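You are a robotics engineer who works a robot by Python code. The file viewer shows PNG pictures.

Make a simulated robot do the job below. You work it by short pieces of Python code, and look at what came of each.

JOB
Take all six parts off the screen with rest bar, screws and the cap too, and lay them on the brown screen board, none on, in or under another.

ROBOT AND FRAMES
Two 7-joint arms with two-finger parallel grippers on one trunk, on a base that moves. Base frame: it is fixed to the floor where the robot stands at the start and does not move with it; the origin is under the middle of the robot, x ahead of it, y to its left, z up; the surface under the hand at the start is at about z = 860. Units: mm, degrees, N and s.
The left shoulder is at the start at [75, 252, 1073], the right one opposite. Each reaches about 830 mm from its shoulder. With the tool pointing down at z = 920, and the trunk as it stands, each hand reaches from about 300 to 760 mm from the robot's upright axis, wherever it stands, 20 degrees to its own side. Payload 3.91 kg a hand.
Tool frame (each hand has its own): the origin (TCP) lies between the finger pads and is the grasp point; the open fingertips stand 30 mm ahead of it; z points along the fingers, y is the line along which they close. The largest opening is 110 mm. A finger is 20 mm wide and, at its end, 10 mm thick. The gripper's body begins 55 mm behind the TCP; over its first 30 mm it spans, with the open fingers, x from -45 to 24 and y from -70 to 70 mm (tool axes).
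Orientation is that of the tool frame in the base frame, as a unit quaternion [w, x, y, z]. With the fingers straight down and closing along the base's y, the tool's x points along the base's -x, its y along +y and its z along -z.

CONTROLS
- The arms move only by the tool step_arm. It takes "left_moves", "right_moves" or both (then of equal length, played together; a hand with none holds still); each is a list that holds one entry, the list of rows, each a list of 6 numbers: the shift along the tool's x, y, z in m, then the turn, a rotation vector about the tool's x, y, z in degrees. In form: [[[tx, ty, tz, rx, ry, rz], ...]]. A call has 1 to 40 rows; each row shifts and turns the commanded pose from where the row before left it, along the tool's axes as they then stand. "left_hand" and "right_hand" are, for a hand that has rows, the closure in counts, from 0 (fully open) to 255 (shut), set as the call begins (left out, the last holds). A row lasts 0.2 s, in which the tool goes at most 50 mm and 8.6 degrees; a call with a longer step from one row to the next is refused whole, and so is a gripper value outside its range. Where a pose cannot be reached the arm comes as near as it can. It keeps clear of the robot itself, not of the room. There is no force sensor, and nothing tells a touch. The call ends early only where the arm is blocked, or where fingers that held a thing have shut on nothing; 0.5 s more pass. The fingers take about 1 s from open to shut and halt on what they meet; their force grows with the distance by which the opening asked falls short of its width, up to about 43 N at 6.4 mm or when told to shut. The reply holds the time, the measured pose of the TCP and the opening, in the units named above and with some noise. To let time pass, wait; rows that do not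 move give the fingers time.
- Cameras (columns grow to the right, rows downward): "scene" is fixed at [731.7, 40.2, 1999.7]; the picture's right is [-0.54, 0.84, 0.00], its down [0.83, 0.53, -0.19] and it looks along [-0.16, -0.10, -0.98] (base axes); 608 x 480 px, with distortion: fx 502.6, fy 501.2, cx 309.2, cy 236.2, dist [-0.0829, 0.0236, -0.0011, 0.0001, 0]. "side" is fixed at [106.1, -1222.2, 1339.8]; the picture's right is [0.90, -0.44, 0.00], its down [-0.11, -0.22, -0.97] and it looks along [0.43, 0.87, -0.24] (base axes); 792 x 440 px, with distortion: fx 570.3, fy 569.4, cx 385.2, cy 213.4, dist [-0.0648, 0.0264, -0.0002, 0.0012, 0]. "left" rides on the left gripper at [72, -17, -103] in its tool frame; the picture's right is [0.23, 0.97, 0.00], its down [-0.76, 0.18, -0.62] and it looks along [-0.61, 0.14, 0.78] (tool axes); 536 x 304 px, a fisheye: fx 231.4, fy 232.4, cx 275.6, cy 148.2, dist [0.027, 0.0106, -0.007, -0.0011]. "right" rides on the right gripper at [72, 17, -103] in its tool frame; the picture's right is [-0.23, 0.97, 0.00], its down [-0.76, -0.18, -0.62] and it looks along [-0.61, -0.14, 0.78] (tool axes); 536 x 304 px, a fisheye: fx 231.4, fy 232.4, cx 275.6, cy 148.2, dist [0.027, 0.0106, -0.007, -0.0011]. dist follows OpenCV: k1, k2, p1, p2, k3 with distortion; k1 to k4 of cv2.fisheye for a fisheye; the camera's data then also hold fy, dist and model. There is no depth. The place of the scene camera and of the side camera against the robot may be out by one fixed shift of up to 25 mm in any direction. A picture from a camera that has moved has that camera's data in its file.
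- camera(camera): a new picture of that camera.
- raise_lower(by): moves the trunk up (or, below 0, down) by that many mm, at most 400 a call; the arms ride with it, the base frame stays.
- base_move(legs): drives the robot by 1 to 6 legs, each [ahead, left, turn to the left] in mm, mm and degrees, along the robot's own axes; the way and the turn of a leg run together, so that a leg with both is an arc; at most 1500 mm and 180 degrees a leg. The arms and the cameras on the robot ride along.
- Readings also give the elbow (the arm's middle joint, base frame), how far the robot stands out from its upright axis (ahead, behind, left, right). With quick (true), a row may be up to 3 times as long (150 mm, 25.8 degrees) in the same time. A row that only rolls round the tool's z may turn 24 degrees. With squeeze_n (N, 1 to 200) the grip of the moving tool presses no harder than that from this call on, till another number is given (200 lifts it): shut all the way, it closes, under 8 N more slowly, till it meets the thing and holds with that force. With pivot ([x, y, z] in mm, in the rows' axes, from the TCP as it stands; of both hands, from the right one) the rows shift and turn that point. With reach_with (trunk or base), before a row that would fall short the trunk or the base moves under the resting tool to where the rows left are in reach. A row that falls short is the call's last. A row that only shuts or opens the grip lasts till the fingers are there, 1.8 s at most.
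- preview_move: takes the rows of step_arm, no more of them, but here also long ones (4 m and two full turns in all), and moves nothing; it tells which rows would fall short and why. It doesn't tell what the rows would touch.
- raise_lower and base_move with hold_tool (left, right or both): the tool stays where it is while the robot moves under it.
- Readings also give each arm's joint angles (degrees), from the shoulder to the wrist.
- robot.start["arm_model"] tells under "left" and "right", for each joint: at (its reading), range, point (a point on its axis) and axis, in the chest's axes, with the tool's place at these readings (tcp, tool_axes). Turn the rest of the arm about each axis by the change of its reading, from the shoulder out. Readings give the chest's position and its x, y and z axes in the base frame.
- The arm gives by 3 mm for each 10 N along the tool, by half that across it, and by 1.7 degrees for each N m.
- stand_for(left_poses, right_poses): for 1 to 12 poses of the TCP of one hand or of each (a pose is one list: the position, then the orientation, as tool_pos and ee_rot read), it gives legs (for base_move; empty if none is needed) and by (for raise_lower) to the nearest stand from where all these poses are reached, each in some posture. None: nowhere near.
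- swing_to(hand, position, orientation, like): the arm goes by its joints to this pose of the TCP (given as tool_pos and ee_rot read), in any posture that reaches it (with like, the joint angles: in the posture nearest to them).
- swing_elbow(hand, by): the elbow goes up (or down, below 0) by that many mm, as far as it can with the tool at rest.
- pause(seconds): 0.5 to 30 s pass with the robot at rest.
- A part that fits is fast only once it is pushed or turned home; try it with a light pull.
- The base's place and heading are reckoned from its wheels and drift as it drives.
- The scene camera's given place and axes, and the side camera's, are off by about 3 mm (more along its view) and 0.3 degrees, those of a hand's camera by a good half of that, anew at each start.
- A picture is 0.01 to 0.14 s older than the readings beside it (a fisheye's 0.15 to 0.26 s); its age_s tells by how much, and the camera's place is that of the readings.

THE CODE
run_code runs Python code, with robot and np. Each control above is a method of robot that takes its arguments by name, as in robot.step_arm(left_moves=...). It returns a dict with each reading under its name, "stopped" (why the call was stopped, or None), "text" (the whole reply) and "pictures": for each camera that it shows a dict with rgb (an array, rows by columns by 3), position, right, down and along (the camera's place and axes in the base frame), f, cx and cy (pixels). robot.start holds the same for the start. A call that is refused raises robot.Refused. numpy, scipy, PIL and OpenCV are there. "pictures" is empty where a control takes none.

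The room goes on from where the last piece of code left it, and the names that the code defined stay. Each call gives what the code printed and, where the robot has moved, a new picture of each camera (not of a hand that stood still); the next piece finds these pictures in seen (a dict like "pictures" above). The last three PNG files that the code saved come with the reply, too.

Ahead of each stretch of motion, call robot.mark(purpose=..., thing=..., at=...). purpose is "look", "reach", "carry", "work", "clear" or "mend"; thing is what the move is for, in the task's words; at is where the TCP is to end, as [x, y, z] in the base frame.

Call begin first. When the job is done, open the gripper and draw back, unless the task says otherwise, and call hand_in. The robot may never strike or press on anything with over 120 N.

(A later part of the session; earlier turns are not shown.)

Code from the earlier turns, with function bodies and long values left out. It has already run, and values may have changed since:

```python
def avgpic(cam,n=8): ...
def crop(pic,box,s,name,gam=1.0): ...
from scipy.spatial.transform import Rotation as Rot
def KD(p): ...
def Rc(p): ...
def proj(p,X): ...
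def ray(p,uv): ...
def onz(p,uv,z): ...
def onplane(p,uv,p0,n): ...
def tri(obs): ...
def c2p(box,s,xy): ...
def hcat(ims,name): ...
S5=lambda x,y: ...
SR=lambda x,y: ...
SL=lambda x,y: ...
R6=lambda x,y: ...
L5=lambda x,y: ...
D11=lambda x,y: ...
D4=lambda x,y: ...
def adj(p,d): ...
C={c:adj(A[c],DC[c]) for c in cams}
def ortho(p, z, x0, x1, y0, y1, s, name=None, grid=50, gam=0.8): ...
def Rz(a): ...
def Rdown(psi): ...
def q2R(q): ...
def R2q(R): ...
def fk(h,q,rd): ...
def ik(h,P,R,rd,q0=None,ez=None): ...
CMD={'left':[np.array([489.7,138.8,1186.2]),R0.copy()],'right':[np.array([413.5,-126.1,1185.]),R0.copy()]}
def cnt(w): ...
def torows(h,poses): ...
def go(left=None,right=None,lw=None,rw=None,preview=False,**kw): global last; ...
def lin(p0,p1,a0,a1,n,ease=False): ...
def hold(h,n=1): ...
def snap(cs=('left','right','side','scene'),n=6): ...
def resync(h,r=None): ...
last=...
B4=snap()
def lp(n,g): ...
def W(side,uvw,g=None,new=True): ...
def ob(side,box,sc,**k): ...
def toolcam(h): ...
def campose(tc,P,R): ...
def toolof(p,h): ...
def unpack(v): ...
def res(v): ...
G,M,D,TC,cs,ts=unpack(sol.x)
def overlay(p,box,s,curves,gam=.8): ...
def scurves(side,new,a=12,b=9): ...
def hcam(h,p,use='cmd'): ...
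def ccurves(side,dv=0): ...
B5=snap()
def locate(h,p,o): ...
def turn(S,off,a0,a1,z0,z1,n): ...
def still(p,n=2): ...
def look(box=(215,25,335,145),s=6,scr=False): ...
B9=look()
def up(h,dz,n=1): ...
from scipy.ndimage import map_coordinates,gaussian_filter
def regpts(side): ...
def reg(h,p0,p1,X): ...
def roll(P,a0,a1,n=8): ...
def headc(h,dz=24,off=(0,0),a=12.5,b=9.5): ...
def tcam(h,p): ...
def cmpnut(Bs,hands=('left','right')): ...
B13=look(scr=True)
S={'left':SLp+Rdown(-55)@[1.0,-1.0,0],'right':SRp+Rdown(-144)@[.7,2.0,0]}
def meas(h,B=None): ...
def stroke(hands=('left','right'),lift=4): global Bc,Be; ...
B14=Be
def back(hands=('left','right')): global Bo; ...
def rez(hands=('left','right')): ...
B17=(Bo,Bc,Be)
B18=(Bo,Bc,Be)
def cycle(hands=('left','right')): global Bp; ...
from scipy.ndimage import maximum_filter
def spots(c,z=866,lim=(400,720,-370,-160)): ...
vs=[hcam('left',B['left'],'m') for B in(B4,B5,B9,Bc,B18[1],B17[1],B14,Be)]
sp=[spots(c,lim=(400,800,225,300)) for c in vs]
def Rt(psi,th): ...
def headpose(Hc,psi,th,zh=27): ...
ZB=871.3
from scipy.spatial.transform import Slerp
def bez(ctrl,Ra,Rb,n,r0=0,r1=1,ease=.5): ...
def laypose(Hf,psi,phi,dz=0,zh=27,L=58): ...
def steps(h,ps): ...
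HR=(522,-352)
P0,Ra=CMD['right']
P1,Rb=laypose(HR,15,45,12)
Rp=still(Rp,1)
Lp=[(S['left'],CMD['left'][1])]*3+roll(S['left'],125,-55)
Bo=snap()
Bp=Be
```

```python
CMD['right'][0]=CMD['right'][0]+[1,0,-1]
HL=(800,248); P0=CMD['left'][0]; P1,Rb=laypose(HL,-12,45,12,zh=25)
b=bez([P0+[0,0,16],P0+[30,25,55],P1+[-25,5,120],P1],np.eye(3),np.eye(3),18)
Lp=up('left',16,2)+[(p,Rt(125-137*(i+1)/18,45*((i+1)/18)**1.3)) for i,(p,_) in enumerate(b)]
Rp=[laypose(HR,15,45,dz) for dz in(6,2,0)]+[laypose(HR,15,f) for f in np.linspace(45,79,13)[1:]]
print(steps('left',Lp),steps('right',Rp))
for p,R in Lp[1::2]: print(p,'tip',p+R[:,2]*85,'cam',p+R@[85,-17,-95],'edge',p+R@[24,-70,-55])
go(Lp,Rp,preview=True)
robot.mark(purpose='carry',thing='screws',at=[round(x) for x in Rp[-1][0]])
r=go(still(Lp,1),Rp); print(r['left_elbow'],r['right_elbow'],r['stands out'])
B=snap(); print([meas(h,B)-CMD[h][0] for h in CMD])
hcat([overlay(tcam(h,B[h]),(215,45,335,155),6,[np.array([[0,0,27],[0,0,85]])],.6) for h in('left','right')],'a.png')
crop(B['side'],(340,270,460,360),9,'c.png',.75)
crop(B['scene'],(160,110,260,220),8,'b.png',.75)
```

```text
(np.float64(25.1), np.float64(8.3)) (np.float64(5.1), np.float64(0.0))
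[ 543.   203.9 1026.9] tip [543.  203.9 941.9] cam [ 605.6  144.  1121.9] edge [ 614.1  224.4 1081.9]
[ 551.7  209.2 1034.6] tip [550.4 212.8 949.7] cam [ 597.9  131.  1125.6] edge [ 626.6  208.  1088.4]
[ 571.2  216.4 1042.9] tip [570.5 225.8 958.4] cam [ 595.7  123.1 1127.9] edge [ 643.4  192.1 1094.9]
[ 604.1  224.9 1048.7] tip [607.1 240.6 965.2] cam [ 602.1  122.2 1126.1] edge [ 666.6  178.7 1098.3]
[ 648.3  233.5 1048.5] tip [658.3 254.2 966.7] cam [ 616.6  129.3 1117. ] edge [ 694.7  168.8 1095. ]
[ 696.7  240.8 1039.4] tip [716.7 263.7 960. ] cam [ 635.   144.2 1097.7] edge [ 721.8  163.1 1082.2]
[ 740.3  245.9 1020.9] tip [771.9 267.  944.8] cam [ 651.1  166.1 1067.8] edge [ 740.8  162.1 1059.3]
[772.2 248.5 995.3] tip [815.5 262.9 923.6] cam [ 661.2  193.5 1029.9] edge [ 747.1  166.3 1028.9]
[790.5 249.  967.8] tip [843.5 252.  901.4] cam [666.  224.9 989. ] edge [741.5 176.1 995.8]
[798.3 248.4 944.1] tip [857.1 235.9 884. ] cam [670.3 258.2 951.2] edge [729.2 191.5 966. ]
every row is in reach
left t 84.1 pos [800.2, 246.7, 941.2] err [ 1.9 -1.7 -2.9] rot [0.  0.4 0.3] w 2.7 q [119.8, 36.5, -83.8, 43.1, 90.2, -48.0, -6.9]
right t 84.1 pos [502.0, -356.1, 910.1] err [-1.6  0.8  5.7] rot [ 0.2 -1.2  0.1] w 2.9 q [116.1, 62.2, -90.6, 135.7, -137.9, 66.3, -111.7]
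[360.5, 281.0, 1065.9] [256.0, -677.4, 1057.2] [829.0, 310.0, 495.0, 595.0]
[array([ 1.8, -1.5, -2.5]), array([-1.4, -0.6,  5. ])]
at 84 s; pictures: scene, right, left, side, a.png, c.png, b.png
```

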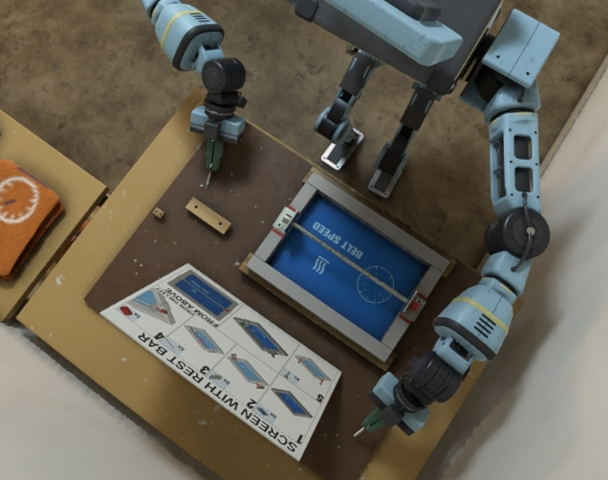

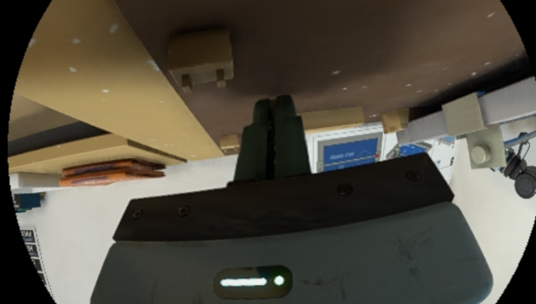

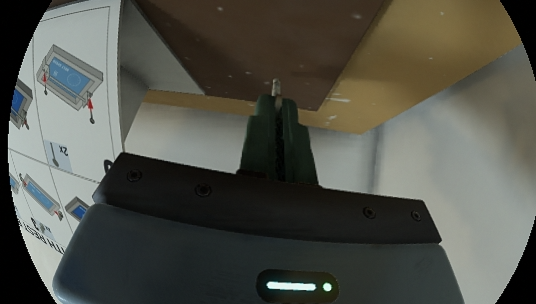

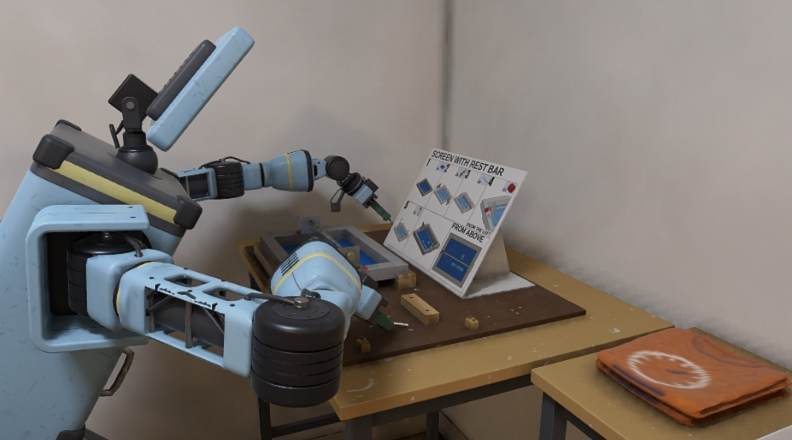

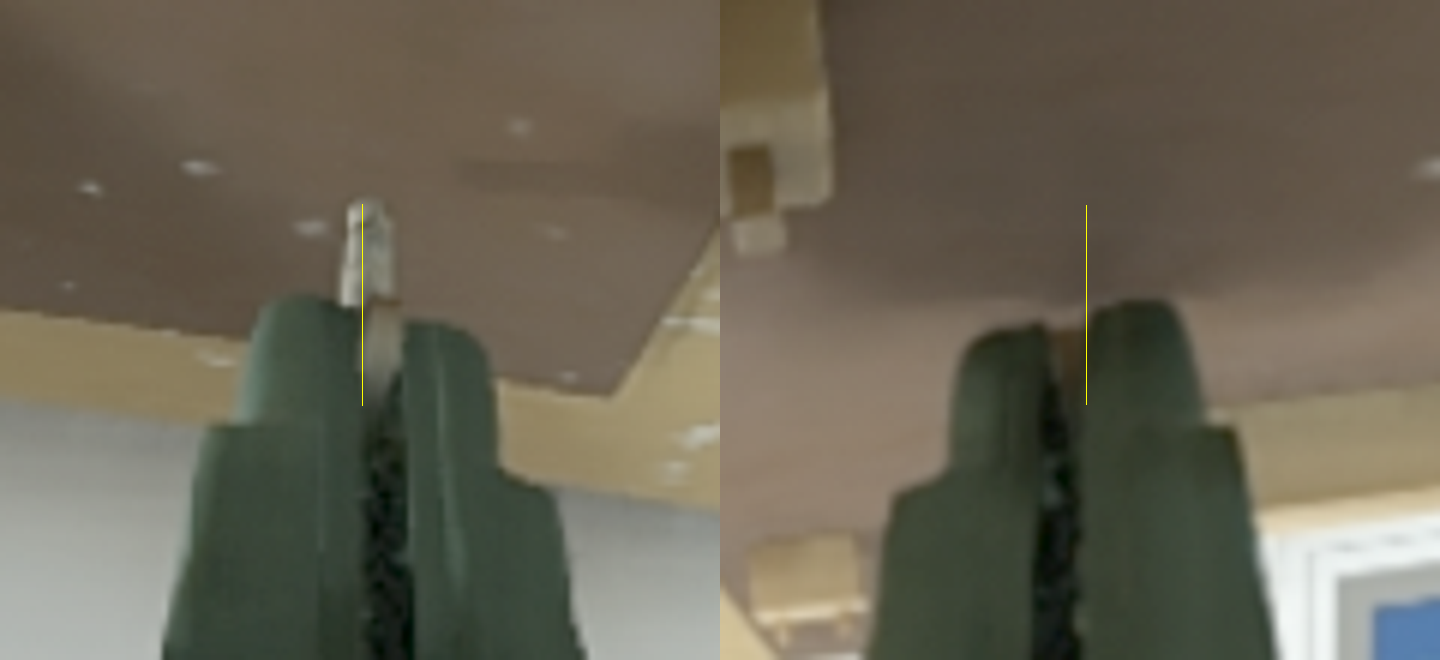

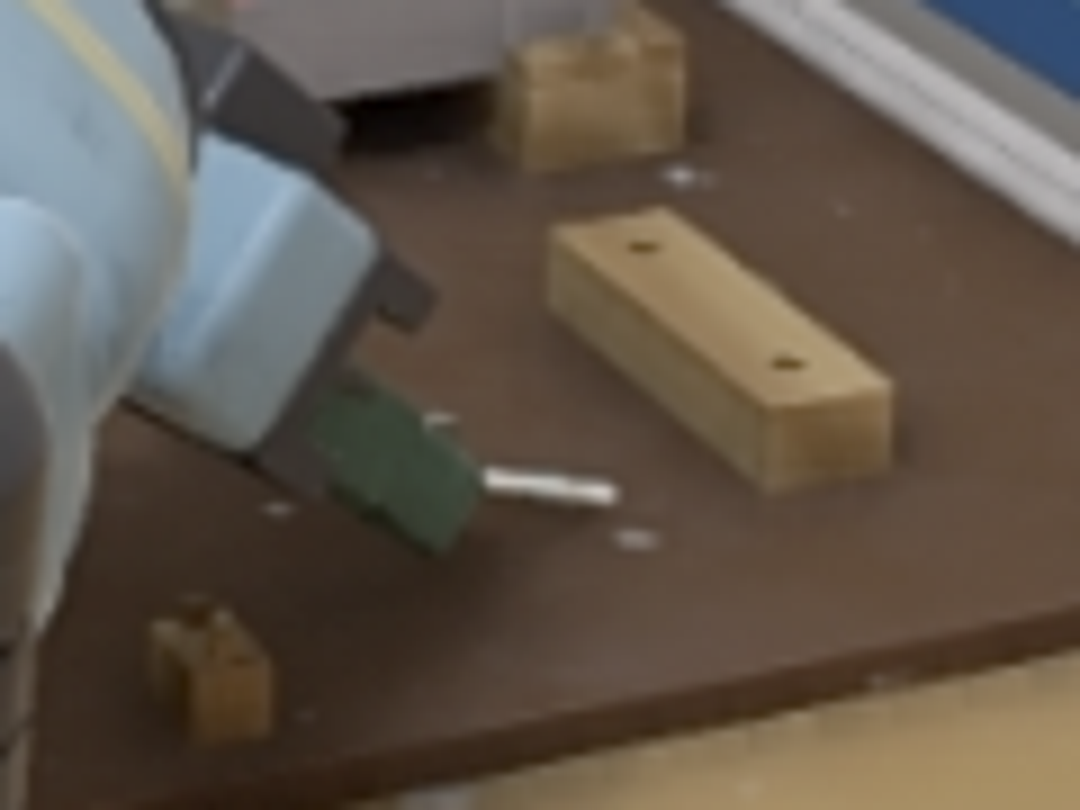

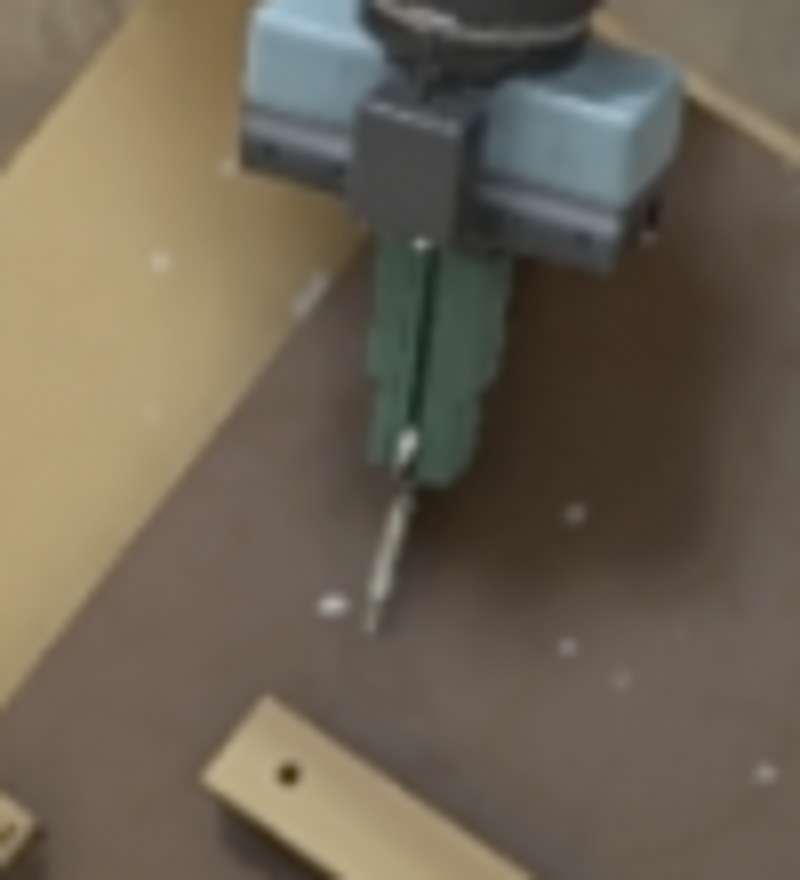

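```python
CMD['left'][0]=CMD['left'][0]+[1.8,-1.5,-2.4]
Lp=[laypose(HL,-12,45,dz,zh=25) for dz in(5,2,0)]+[laypose(HL,-12,f,zh=25) for f in np.linspace(45,78,14)[1:]]
Hd=W('R',[0,-18.2,28]); print(Hd)
P0=CMD['right'][0]; P1=np.array([Hd[0],Hd[1],1010])
b=bez([P0+[0,0,2],P0+[-25,-5,110],P1+[-5,-70,25],P1],np.eye(3),np.eye(3),16)
Rp=[(P0+[0,0,2],CMD['right'][1])]*2+[(p,Rt(15-107.5*max(0,i-1)/14,45*(1-max(0,i-1)/14))) for i,(p,_) in enumerate(b)]
print(steps('left',Lp),steps('right',Rp))
for p,R in Rp[1::2]: print(p,'tip',p+R[:,2]*30,'cam',p+R@[85,17,-95],'edge',p+R@[24,70,-55],p+R@[24,-70,-55])
go(Lp,Rp,preview=True)
robot.mark(purpose='reach',thing='rest bar (left hand lays its screw down)',at=[round(Hd[0]),round(Hd[1]),973])
r=go(Lp,still(Rp,2),rw=40); print(r['left_elbow'],r['right_elbow'],r['stands out'])
B=snap(); B20=B; print([meas(h,B)-CMD[h][0] for h in CMD])
hcat([overlay(tcam('left',B['left']),(215,45,335,155),6,[np.array([[0,0,27],[0,0,85]])],.6),crop(B['scene'],(160,130,260,230),6.6,None,.75)],'b.png')
overlay(hcam('right',B['right']),(215,30,335,135),10,ccurves('R')).save('a.png')
crop(B['side'],(320,170,460,360),6,'c.png',.75)
```

```text
[ 545.4 -127.4  948.7]
(np.float64(5.2), np.float64(0.0)) (np.float64(25.8), np.float64(8.3))
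[ 503.6 -356.9  906.4] tip [ 524.1 -351.4  885.2] cam [ 376.3 -373.4  913.5] edge [ 431.5 -303.8  928.3] [ 467.8 -439.   928.3]
[ 499.2 -354.9  931.1] tip [ 519.7 -349.4  909.9] cam [ 371.8 -371.4  938.2] edge [ 427.1 -301.8  953. ] [ 463.3 -437.   953. ]
[ 497.9 -342.   960.7] tip [ 516.6 -342.1  937.2] cam [ 372.3 -324.2  981.9] edge [ 445.2 -271.6  988.7] [ 444.4 -411.6  988.7]
[ 502.7 -313.2  988.2] tip [ 518.  -317.5  962.8] cam [ 389.3 -263.6 1023.4] edge [ 473.9 -232.4 1022. ] [ 436.  -367.1 1022. ]
[ 513.3 -270.3 1008.1] tip [ 524.4 -277.   981. ] cam [ 421.1 -194.9 1056.8] edge [ 510.4 -186.9 1047.2] [ 438.2 -306.8 1047.2]
[ 526.1 -221.8 1018. ] tip [ 532.9 -229.   989.7] cam [ 461.5 -129.2 1079.6] edge [ 548.7 -144.  1062. ] [ 447.2 -240.5 1062. ]
[ 536.8 -178.1 1019.2] tip [ 540.  -184.   989.9] cam [ 502.7  -78.5 1092.9] edge [ 581.7 -113.6 1067.4] [ 458.3 -179.8 1067.4]
[ 543.1 -146.3 1015.2] tip [ 543.9 -149.6  985.4] cam [ 538.5  -49.8 1100.1] edge [ 604.7 -101.5 1067.1] [ 468.2 -132.6 1067.1]
[ 545.4 -127.4 1010. ] tip [ 545.4 -127.4  980. ] cam [ 566.1  -43.3 1105. ] edge [ 616.4 -106.5 1065. ] [ 476.5 -100.4 1065. ]
every row is in reach
left t 89.0 pos [781.7, 252.3, 911.5] err [-1.3  0.7  7.5] rot [-0.3 -1.1  0.4] w 2.6 q [117.3, 42.1, -87.5, 52.5, 89.1, -41.9, -1.8]
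right t 89.0 pos [544.7, -126.6, 1009.3] err [-0.7  0.8 -0.7] rot [0.2 0.5 0.2] w 39.8 q [138.4, 4.3, -93.0, 70.0, -73.2, 94.3, -22.1]
[342.8, 305.5, 1052.5] [393.0, -392.1, 1169.0] [811.0, 310.0, 517.0, 317.0]
[array([-1.1,  1.1,  7.2]), array([-1.5,  1. ,  0. ])]
at 89 s; pictures: scene, right, left, side, b.png, a.png, c.png
```

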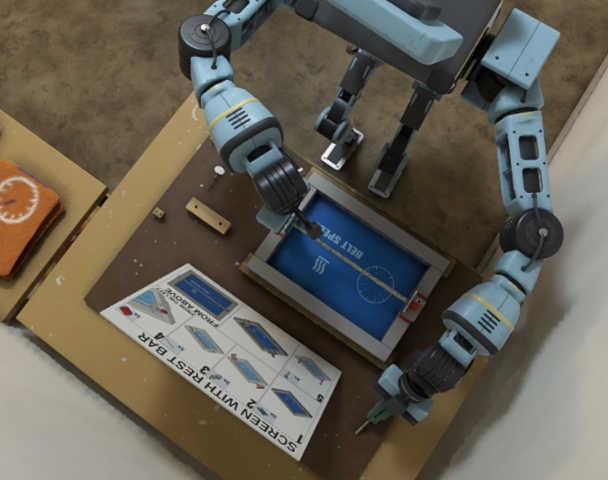

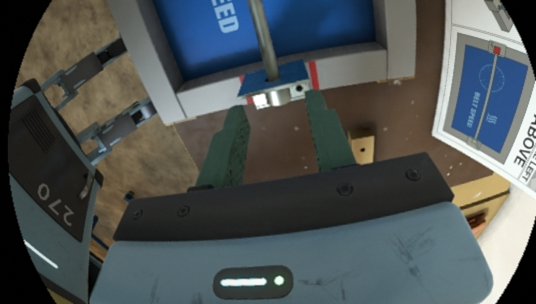

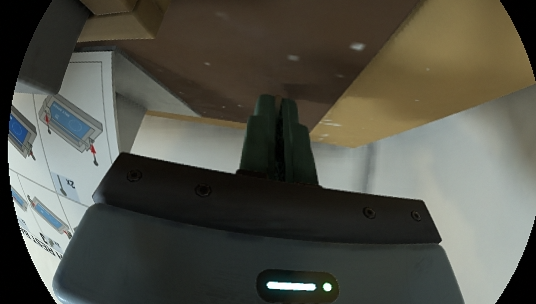

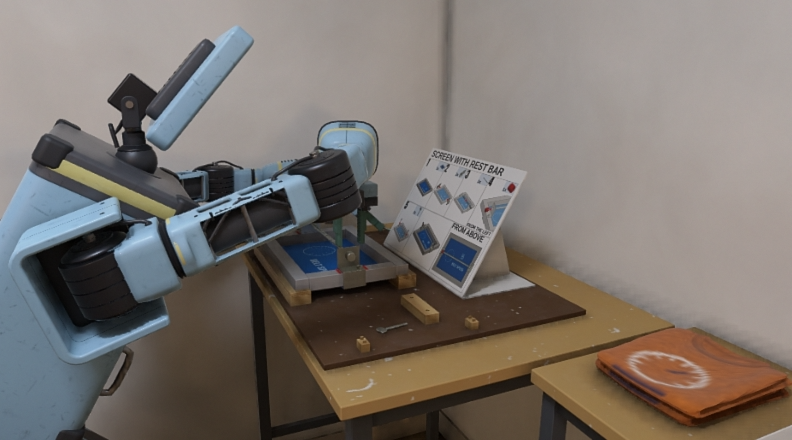

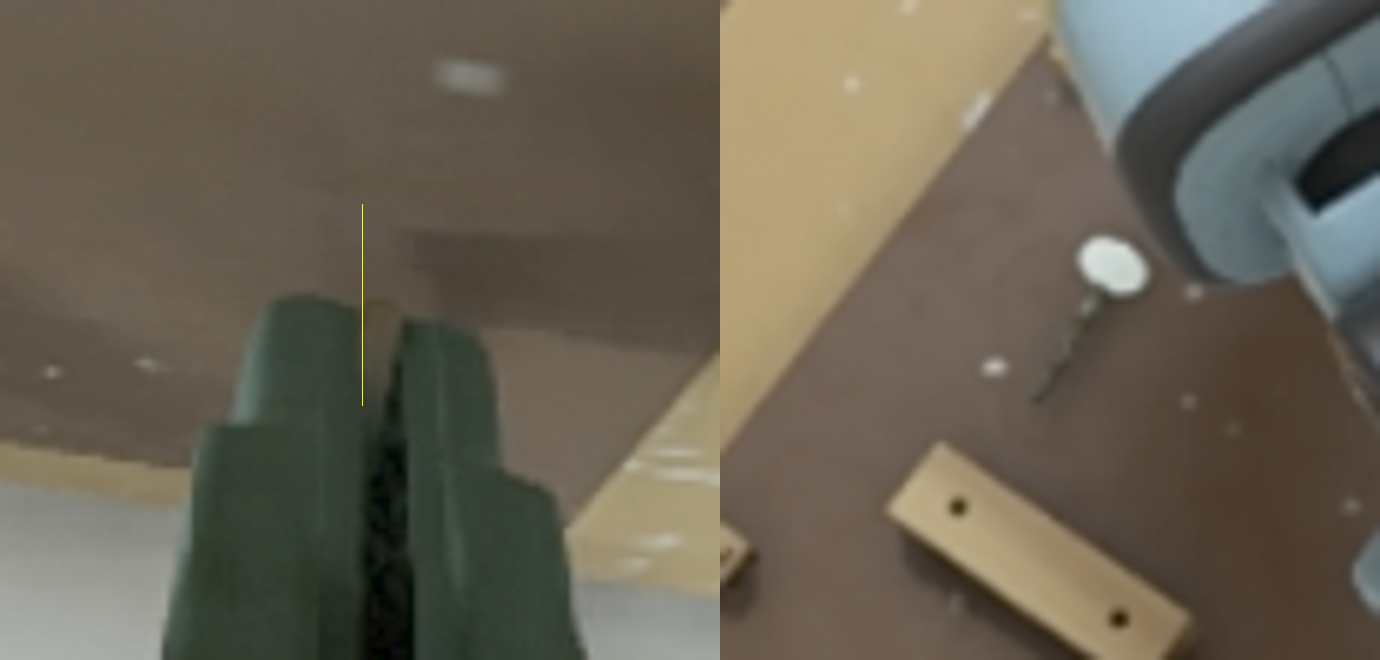

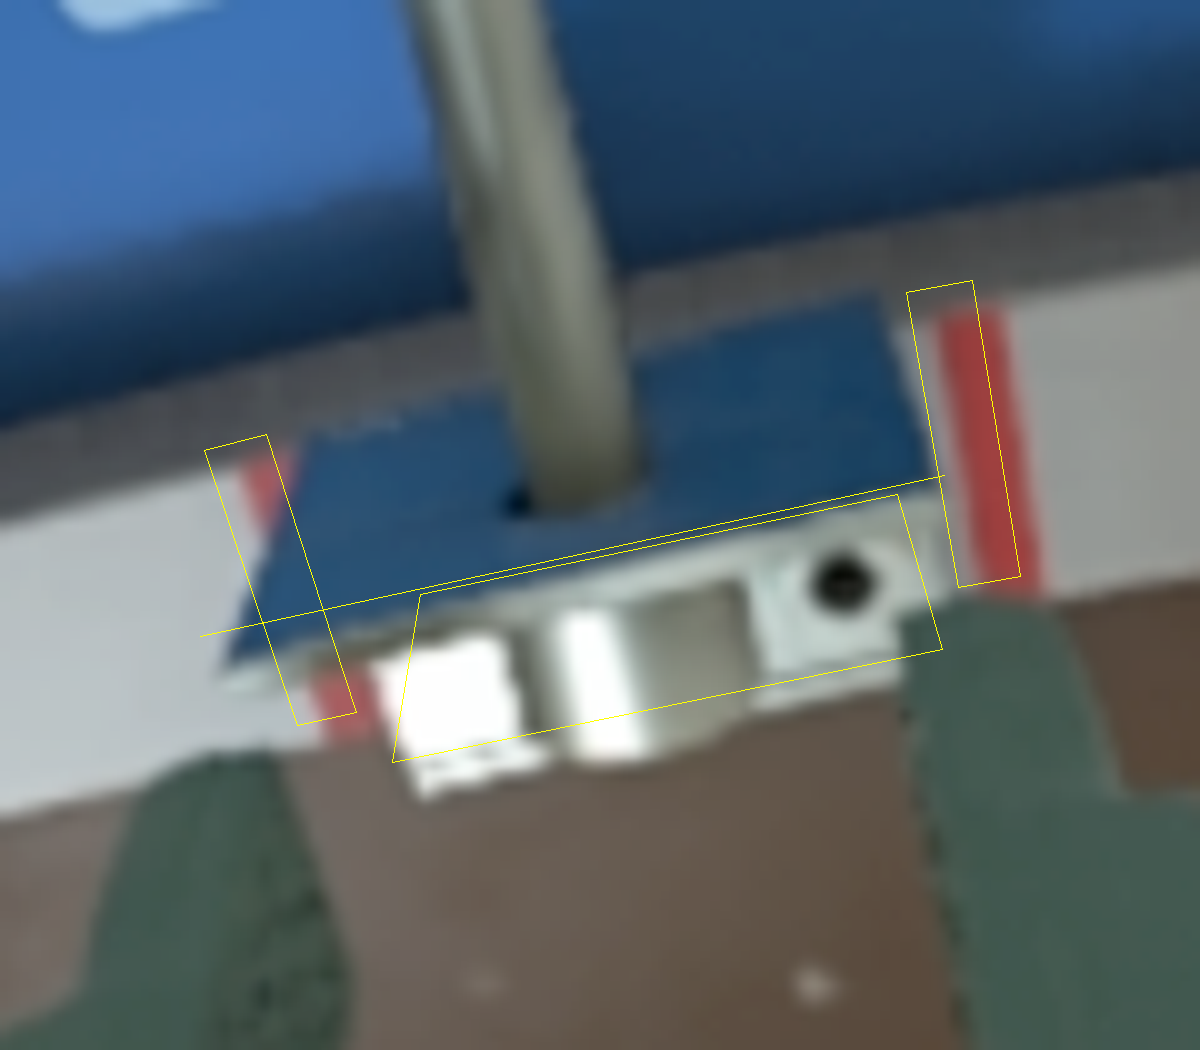

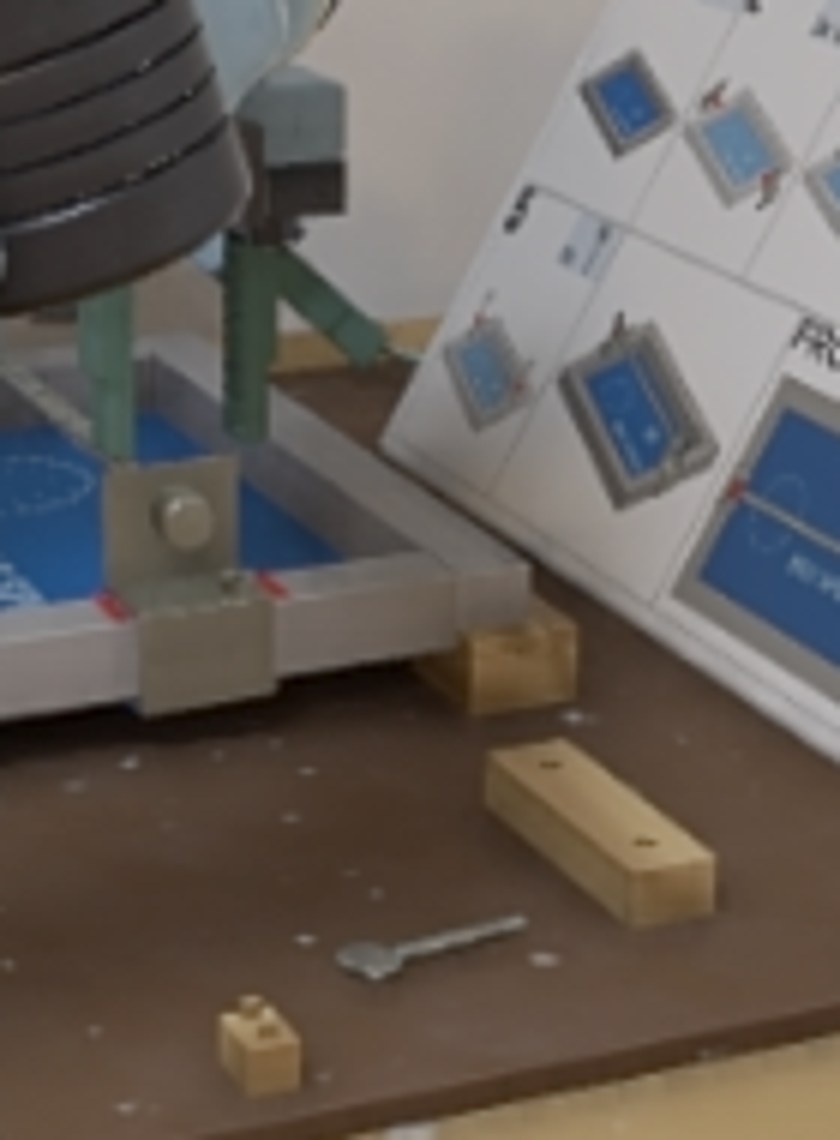

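```python
c=hcam('right',B20['right']); f=lambda xy,z:onz(c,c2p((215,30),10,xy),z)
def loc(side,X):
    s=1 if side=='L' else -1
    p=(np.array(X)-np.array([G['cx']+G['dx'],G['cy']+G['dy'],G['cz']]))@Rz(G['yaw']+G['dyaw'])
    return np.array([-s*p[0],s*p[1]-G['Ly'],p[2]])
for use in('cmd','m'):
  c=hcam('right',B20['right'],use); print(use,loc('R',toolof(B20['right'],'right')[0] if use=='m' else CMD['right'][0]))
  for n,xy,z in[('p-',(226,678),968),('p+',(938,497),968),('headtop',(655,757),957.5),('h-',(517,700),948.5),('h+',(752,645),948.5),('bar0-',(410,10),948.5),('bar0+',(545,0),948.5),('bar1-',(510,420),948.5),('bar1+',(632,395),948.5),('a1',(1001,303),920.7),('a4',(937,317),920.7),('a2',(1046,592),920.7),('b4',(240,467),920.7),('b3',(330,745),920.7),('hole',(842,582),927),('ct-',(420,800),923)]:
    print('  ',n,f(xy,z),loc('R',f(xy,z)))
SC=lambda B:adj(B['scene'],D[7]); SD=lambda B:adj(B['side'],D[8])
hcat([ortho(SC(C),949,480,640,-170,240,3,grid=20).rotate(90,expand=True),ortho(SC(B20),949,480,640,-170,240,3,grid=20).rotate(90,expand=True)],'a.png')
```

```text
cmd [ -0.  -18.2  89.3]
   p- [ 520.5 -117.   968. ] [-25.3 -27.6  47.3]
   p+ [ 571.  -117.1  968. ] [ 25.1 -29.6  47.3]
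   headtop [ 546.3 -136.7  957.5] [ 1.3 -9.  36.8]
   h- [ 536.1 -133.5  948.5] [ -9.1 -11.7  27.8]
   h+ [ 555.1 -133.8  948.5] [ 10.  -12.3  27.8]
   bar0- [544.4 -79.5 948.5] [ -3.  -66.   27.8]
   bar0+ [553.5 -81.5 948.5] [  6.2 -64.4  27.8]
   bar1- [ 542.3 -111.   948.5] [ -3.8 -34.5  27.8]
   bar1+ [ 551.5 -111.5  948.5] [  5.4 -34.4  27.8]
   a1 [ 581.9 -120.6  920.7] [ 36.1 -26.6   0. ]
   a4 [ 576.2 -120.6  920.7] [ 30.5 -26.4   0. ]
   a2 [ 580.6 -148.4  920.7] [36.1  1.2  0. ]
   b4 [ 514.4 -117.6  920.7] [-31.4 -26.7   0. ]
   b3 [ 513.  -146.2  920.7] [-31.6   1.9   0. ]
   hole [ 562.8 -140.   927. ] [18.  -6.4  6.3]
   ct- [ 519.8 -153.   923. ] [-24.5   8.4   2.3]
m [ -2.2 -18.9  89.9]
   p- [ 517.8 -116.5  968. ] [-28.1 -27.9  47.3]
   p+ [ 568.5 -116.4  968. ] [ 22.6 -30.3  47.3]
   headtop [ 543.8 -136.2  957.5] [-1.2 -9.4 36.8]
   h- [ 533.4 -133.   948.5] [-11.7 -12.1  27.8]
   h+ [ 552.5 -133.2  948.5] [  7.4 -12.8  27.8]
   bar0- [541.6 -78.8 948.5] [ -5.9 -66.6  27.8]
   bar0+ [550.7 -80.7 948.5] [  3.3 -65.1  27.8]
   bar1- [ 539.5 -110.4  948.5] [ -6.6 -35.   27.8]
   bar1+ [ 548.8 -110.9  948.5] [  2.7 -34.9  27.8]
   a1 [ 579.1 -119.8  920.7] [ 33.3 -27.3   0. ]
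   a4 [ 573.5 -119.7  920.7] [ 27.7 -27.1   0. ]
   a2 [ 578.  -147.6  920.7] [33.4  0.5  0. ]
   b4 [ 511.4 -117.1  920.7] [-34.5 -27.1   0. ]
   b3 [ 510.1 -145.8  920.7] [-34.5   1.7   0. ]
   hole [ 560.1 -139.3  927. ] [15.2 -6.9  6.3]
   ct- [ 517.  -152.6  923. ] [-27.3   8.2   2.3]
at 89 s; pictures: a.png
```

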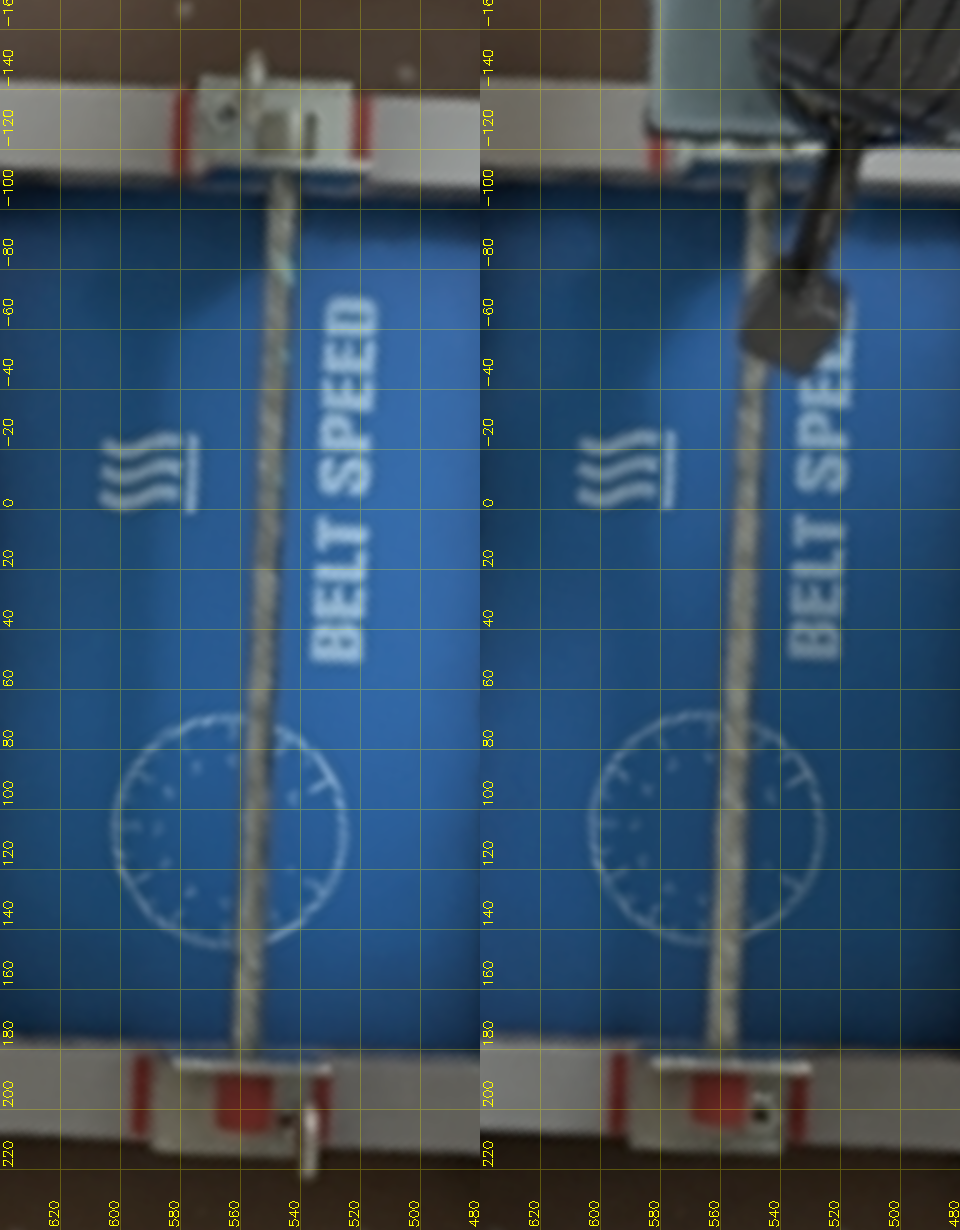

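```python
eL=Rz(G['yaw'])[:,1]; eX=Rz(G['yaw'])[:,0]
Cp=W('L',[0,-18,28])
P0=CMD['left'][0]+[0,0,2.5]; P1=np.array([Cp[0],Cp[1],1010])
b=bez([P0,P0+[-15,5,120],P1+[70,15,45],P1],np.eye(3),np.eye(3),15)
Lp=[(P0,CMD['left'][1])]*2+[(p,Rt(-12-80.6*max(0,i-1)/13,45*(1-max(0,i-1)/13))) for i,(p,_) in enumerate(b)]
Q0=CMD['right'][0]; Q1=Q0-3.5*eL; Q1[2]=972.3
Rp=bez([Q0,Q0-3.5*eL+[0,0,-10],Q1+[0,0,15],Q1],CMD['right'][1],Rdown(-92.6),12)
print(steps('left',Lp),steps('right',Rp))
for p,R in Lp[1::2]: print(p,'tip',p+R[:,2]*30,'cam',p+R@[85,-17,-95],'edge',p+R@[24,70,-55],p+R@[24,-70,-55])
go(Lp,Rp,preview=True)
robot.mark(purpose='reach',thing='cap',at=[round(Cp[0]),round(Cp[1]),973])
r=go(still(Lp,2),Rp,lw=40); print(r['left_elbow'],r['right_elbow'],r['stands out'])
B=snap(); B21=B; print([meas(h,B)-CMD[h][0] for h in CMD])
overlay(hcam('left',B['left'],'m'),(215,30,335,135),10,ccurves('L'),.7).save('a.png')
overlay(hcam('right',B['right'],'m'),(215,50,335,155),9,ccurves('R')).save('b.png')
hcat([crop(B['side'],(320,200,400,300),8,None,.75),crop(B['scene'],(320,370,430,480),7,None,.6)],'c.png')
```

```text
(np.float64(25.6), np.float64(7.1)) (np.float64(4.1), np.float64(0.0))
[783.  251.6 906.5] tip [803.7 247.2 885.3] cam [654.9 261.5 913.5] edge [742.9 331.7 928.4] [713.8 194.8 928.4]
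[776.2 251.8 936.1] tip [797.  247.4 914.9] cam [648.2 261.6 943.2] edge [736.2 331.9 958. ] [707.  194.9 958. ]
[757.9 248.4 971.6] tip [774.7 240.8 948. ] cam [636.6 284.8 994. ] edge [ 738.7  334.  1000.1] [ 680.9  206.5 1000.1]
[ 724.6  239.9 1003.5] tip [737.  230.6 977.8] cam [ 616.8  299.3 1040.8] edge [ 727.3  325.3 1038.1] [ 643.4  213.2 1038.1]
[ 680.   227.3 1023.9] tip [688.  218.  996.5] cam [ 591.   304.4 1075.6] edge [ 703.9  306.7 1064.2] [ 597.9  215.2 1064.2]
[ 633.3  213.9 1030.2] tip [ 637.5  206.  1001.5] cam [ 566.3  302.1 1095.6] edge [ 676.2  281.7 1075.5] [ 553.   215.2 1075.5]
[ 594.2  203.2 1025.1] tip [595.7 198.  995.6] cam [ 550.1  295.3 1103.2] edge [ 652.2  254.7 1074.8] [ 517.6  216.1 1074.8]
[ 567.7  196.6 1014.9] tip [567.8 194.8 985. ] cam [ 545.1  285.9 1104.6] edge [ 635.9  228.2 1068.4] [ 496.1  219.4 1068.4]
every row is in reach
left t 93.6 pos [559.5, 194.0, 1012.8] err [ 0.2 -0.7  2.8] rot [-0.1  0.2  0.2] w 39.7 q [136.5, 51.1, -89.8, 86.0, 98.9, -102.4, -56.4]
right t 93.6 pos [544.0, -130.7, 973.1] err [-1.2  0.2  0.8] rot [0.2 0.5 0.3] w 39.8 q [135.5, 6.0, -94.7, 73.6, -75.5, 91.0, -20.6]
[298.0, 346.3, 1134.7] [396.6, -401.5, 1150.8] [616.0, 309.0, 559.0, 323.0]
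[array([ 0.2, -0.7,  3.4]), array([-1.4, -0.7,  0.7])]
at 94 s; pictures: scene, right, left, side, a.png, b.png, c.png
```

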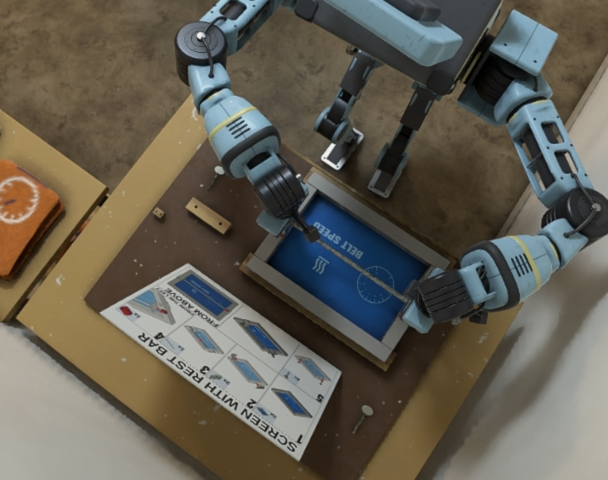

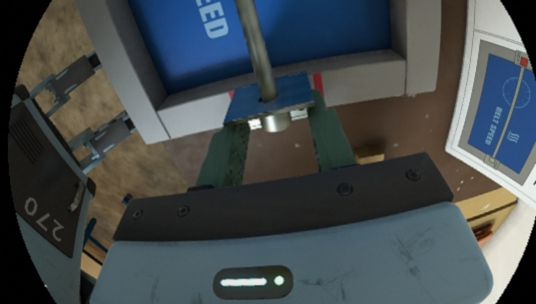

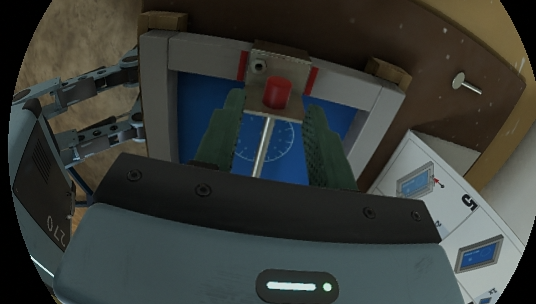

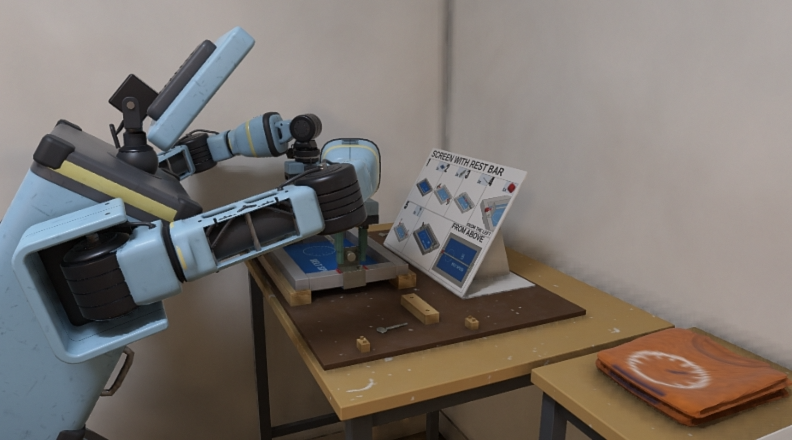

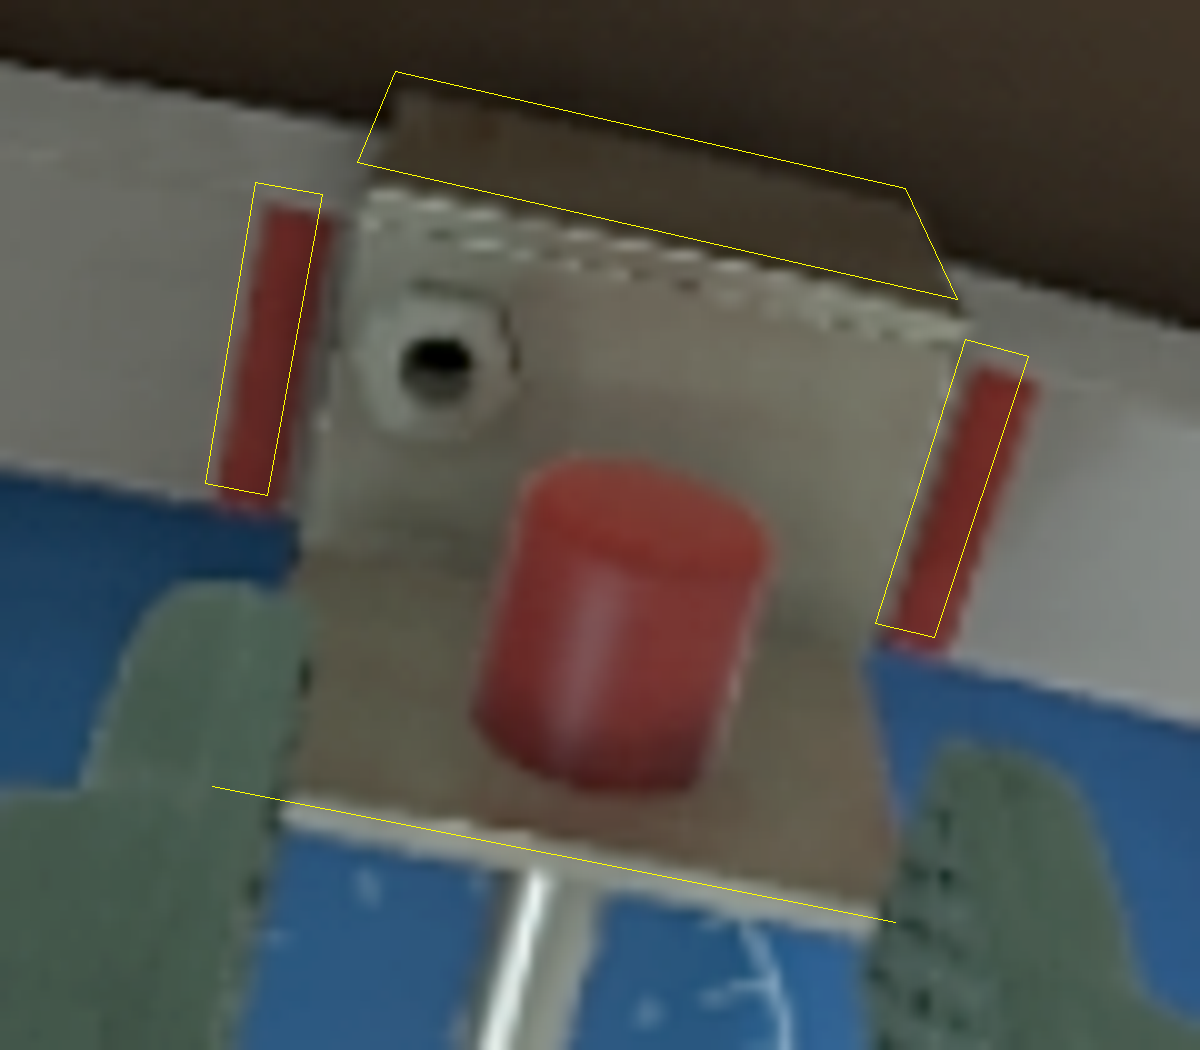

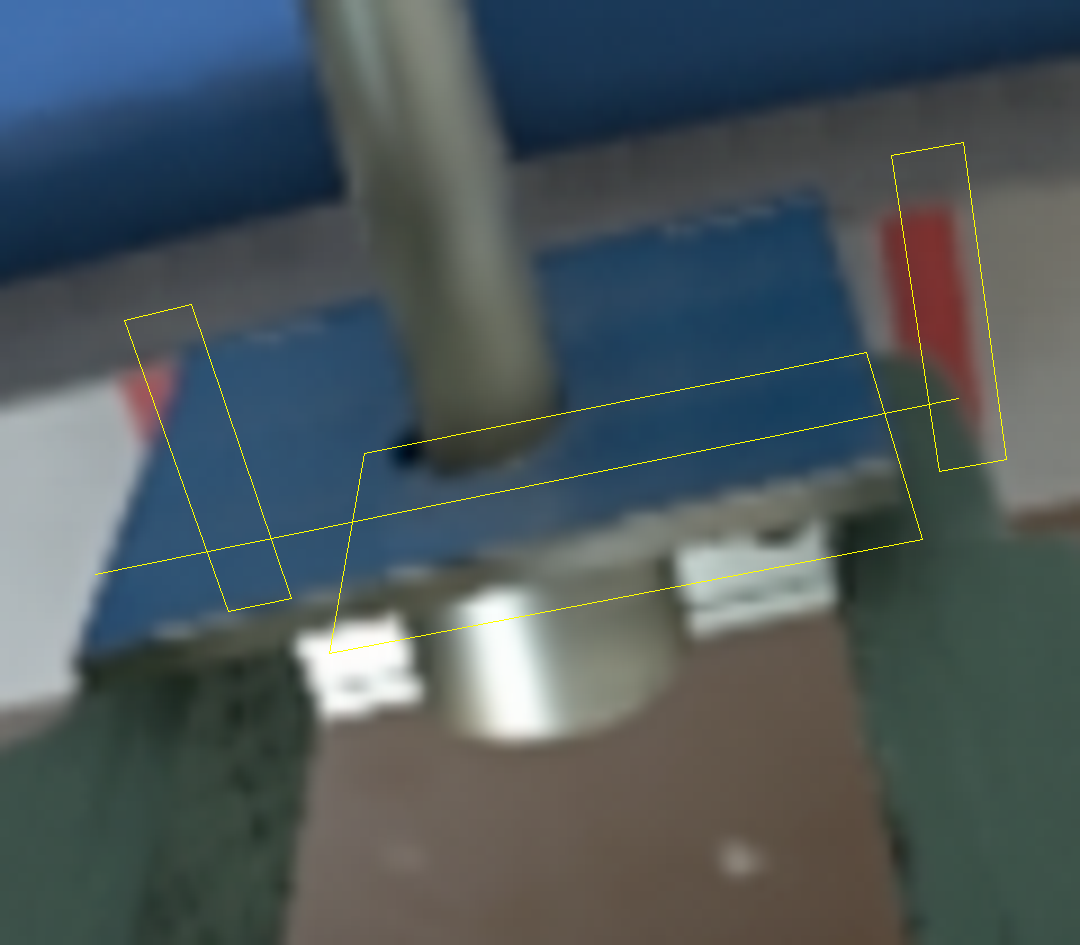

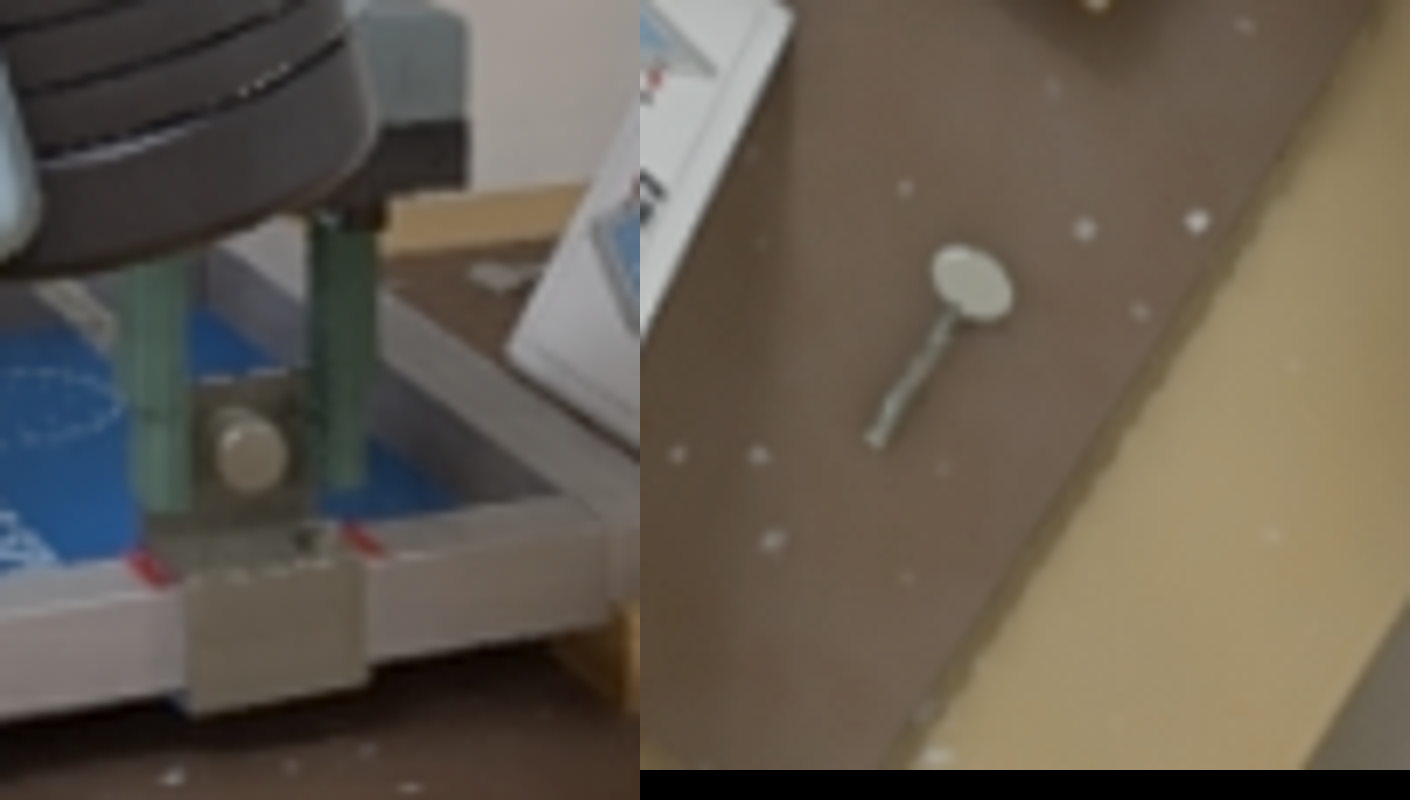

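```python
d=locate('left',B21['left'],ob('L',(215,30),10,a1=(214,505),a2=(268,201),a3=(334,213),a4=(277,517),b1=(884,643),b2=(976,363),b3=(1040,381),b4=(942,657)))
def rel(h,p,d,box,sc,items):
    P=p['cmd'][0]+d; c=campose(TC[h],P,toolof(p,h)[1])
    for n,xy,z in items: print('  ',n,p['cmd'][1].T@(onz(c,c2p(box,sc,xy),z)-P))
rel('left',B21['left'],d,(215,30),10,[('end',(648,517),948.7),('s0',(522,490),948.7),('s1',(773,545),948.7),('s2',(470,712),948.7),('s3',(705,762),948.7),('intop',(585,793),958.2),('plate0',(290,797),968.2),('plate1',(885,905),968.2),('plate0i',(285,822),968.2)])
d2=locate('right',B21['right'],ob('R',(215,50),9,a1=(952,200),a4=(880,217),b4=(115,377),b1=(182,357)))
rel('right',B21['right'],d2,(215,50),9,[('top',(565,741),957.7),('s0',(420,680),948.7),('s1',(680,630),948.7),('p-',(75,675),968.2),('p+',(900,478),968.2),('po',(560,570),968.2),('b0',(305,10),948.7),('b1',(465,0),948.7),('b2',(412,375),948.7),('b3',(555,350),948.7)])
```

```text
left vision [-0.8  0.8  2.9] rms 0.40 cam [ 0.4 -0.7  3.9] read [ 0.2 -0.7  2.8] fk [ 0.1 -0.7  3.5]
   end [ 6.3  1.8 64.2]
   s0 [ 6.2 -8.  64.2]
   s1 [ 6.3 11.7 64.2]
   s2 [-13.3  -8.   64.2]
   s3 [-13.4  11.4  64.2]
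   intop [-13.2   1.5  54.7]
   plate0 [-12.8 -20.4  44.7]
   plate1 [-11.8  24.2  44.7]
   plate0i [-15.  -20.4  44.7]
right vision [-0.3  2.3 -1.5] rms 0.49 cam [-2.2 -1.6  0.2] read [-1.2  0.2  0.8] fk [-0.6 -0.8  1. ]
   top [-6.1 -0.4 13.1]
   s0 [ -4.8 -10.7  22.1]
   s1 [-4.7  8.2 22.1]
   p- [ 12.4 -27.    2.6]
   p+ [14.6 23.9  2.6]
   po [12.8  3.5  2.6]
   b0 [43.8 -5.3 22.1]
   b1 [42.1  4.2 22.1]
   b2 [18.4 -5.2 22.1]
   b3 [18.1  4.4 22.1]
at 94 s; pictures: none, as the robot has not moved
```

```python
CMD['left'][0]=CMD['left'][0]+[0,-.3,3.2]
P0,R=CMD['left']; P1=P0+R@[-.5,1.7,40.5]
Lp=bez([P0,P0+R@[-.5,1.7,8],P1+[0,0,12],P1],R,R,5)
Q0,R=CMD['right']
r=go(still(Lp,1),[(Q0+R@[0,-.8,0],R)],lw=32,rw=0)
B22=snap(('left','right'))
r=go(hold('left',3),lw=0)
B23=snap(); print([meas(h,B23)-CMD[h][0] for h in CMD])
hcat([crop(B22['left'],(225,50,335,155),6,None,.7),crop(B23['left'],(225,50,335,155),6,None,.7)],'a.png')
crop(B23['right'],(215,30,335,155),6,'b.png')
```

```text
left t 95.2 pos [559.0, 195.6, 971.6] err [-1.9  1.8 -1.1] rot [-0.1  0.2  0.2] w 31.8 q [132.2, 52.6, -90.3, 88.5, 96.5, -98.4, -55.8]
right t 95.2 pos [543.5, -130.5, 973.2] err [-0.9  0.4  0.9] rot [0.2 0.5 0.3] w 19.1 q [135.5, 6.0, -94.6, 74.0, -75.5, 90.9, -20.3]
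left t 96.4 pos [559.1, 195.7, 971.5] err [-1.8  1.9 -1.2] rot [-0.1  0.2  0.2] w 18.5 q [132.2, 52.6, -90.3, 88.5, 96.5, -98.4, -55.9]
[array([-1.5,  2.5, -0.6]), array([-1.6,  0.1,  0.7])]
at 96 s; pictures: scene, right, left, side, a.png, b.png
```

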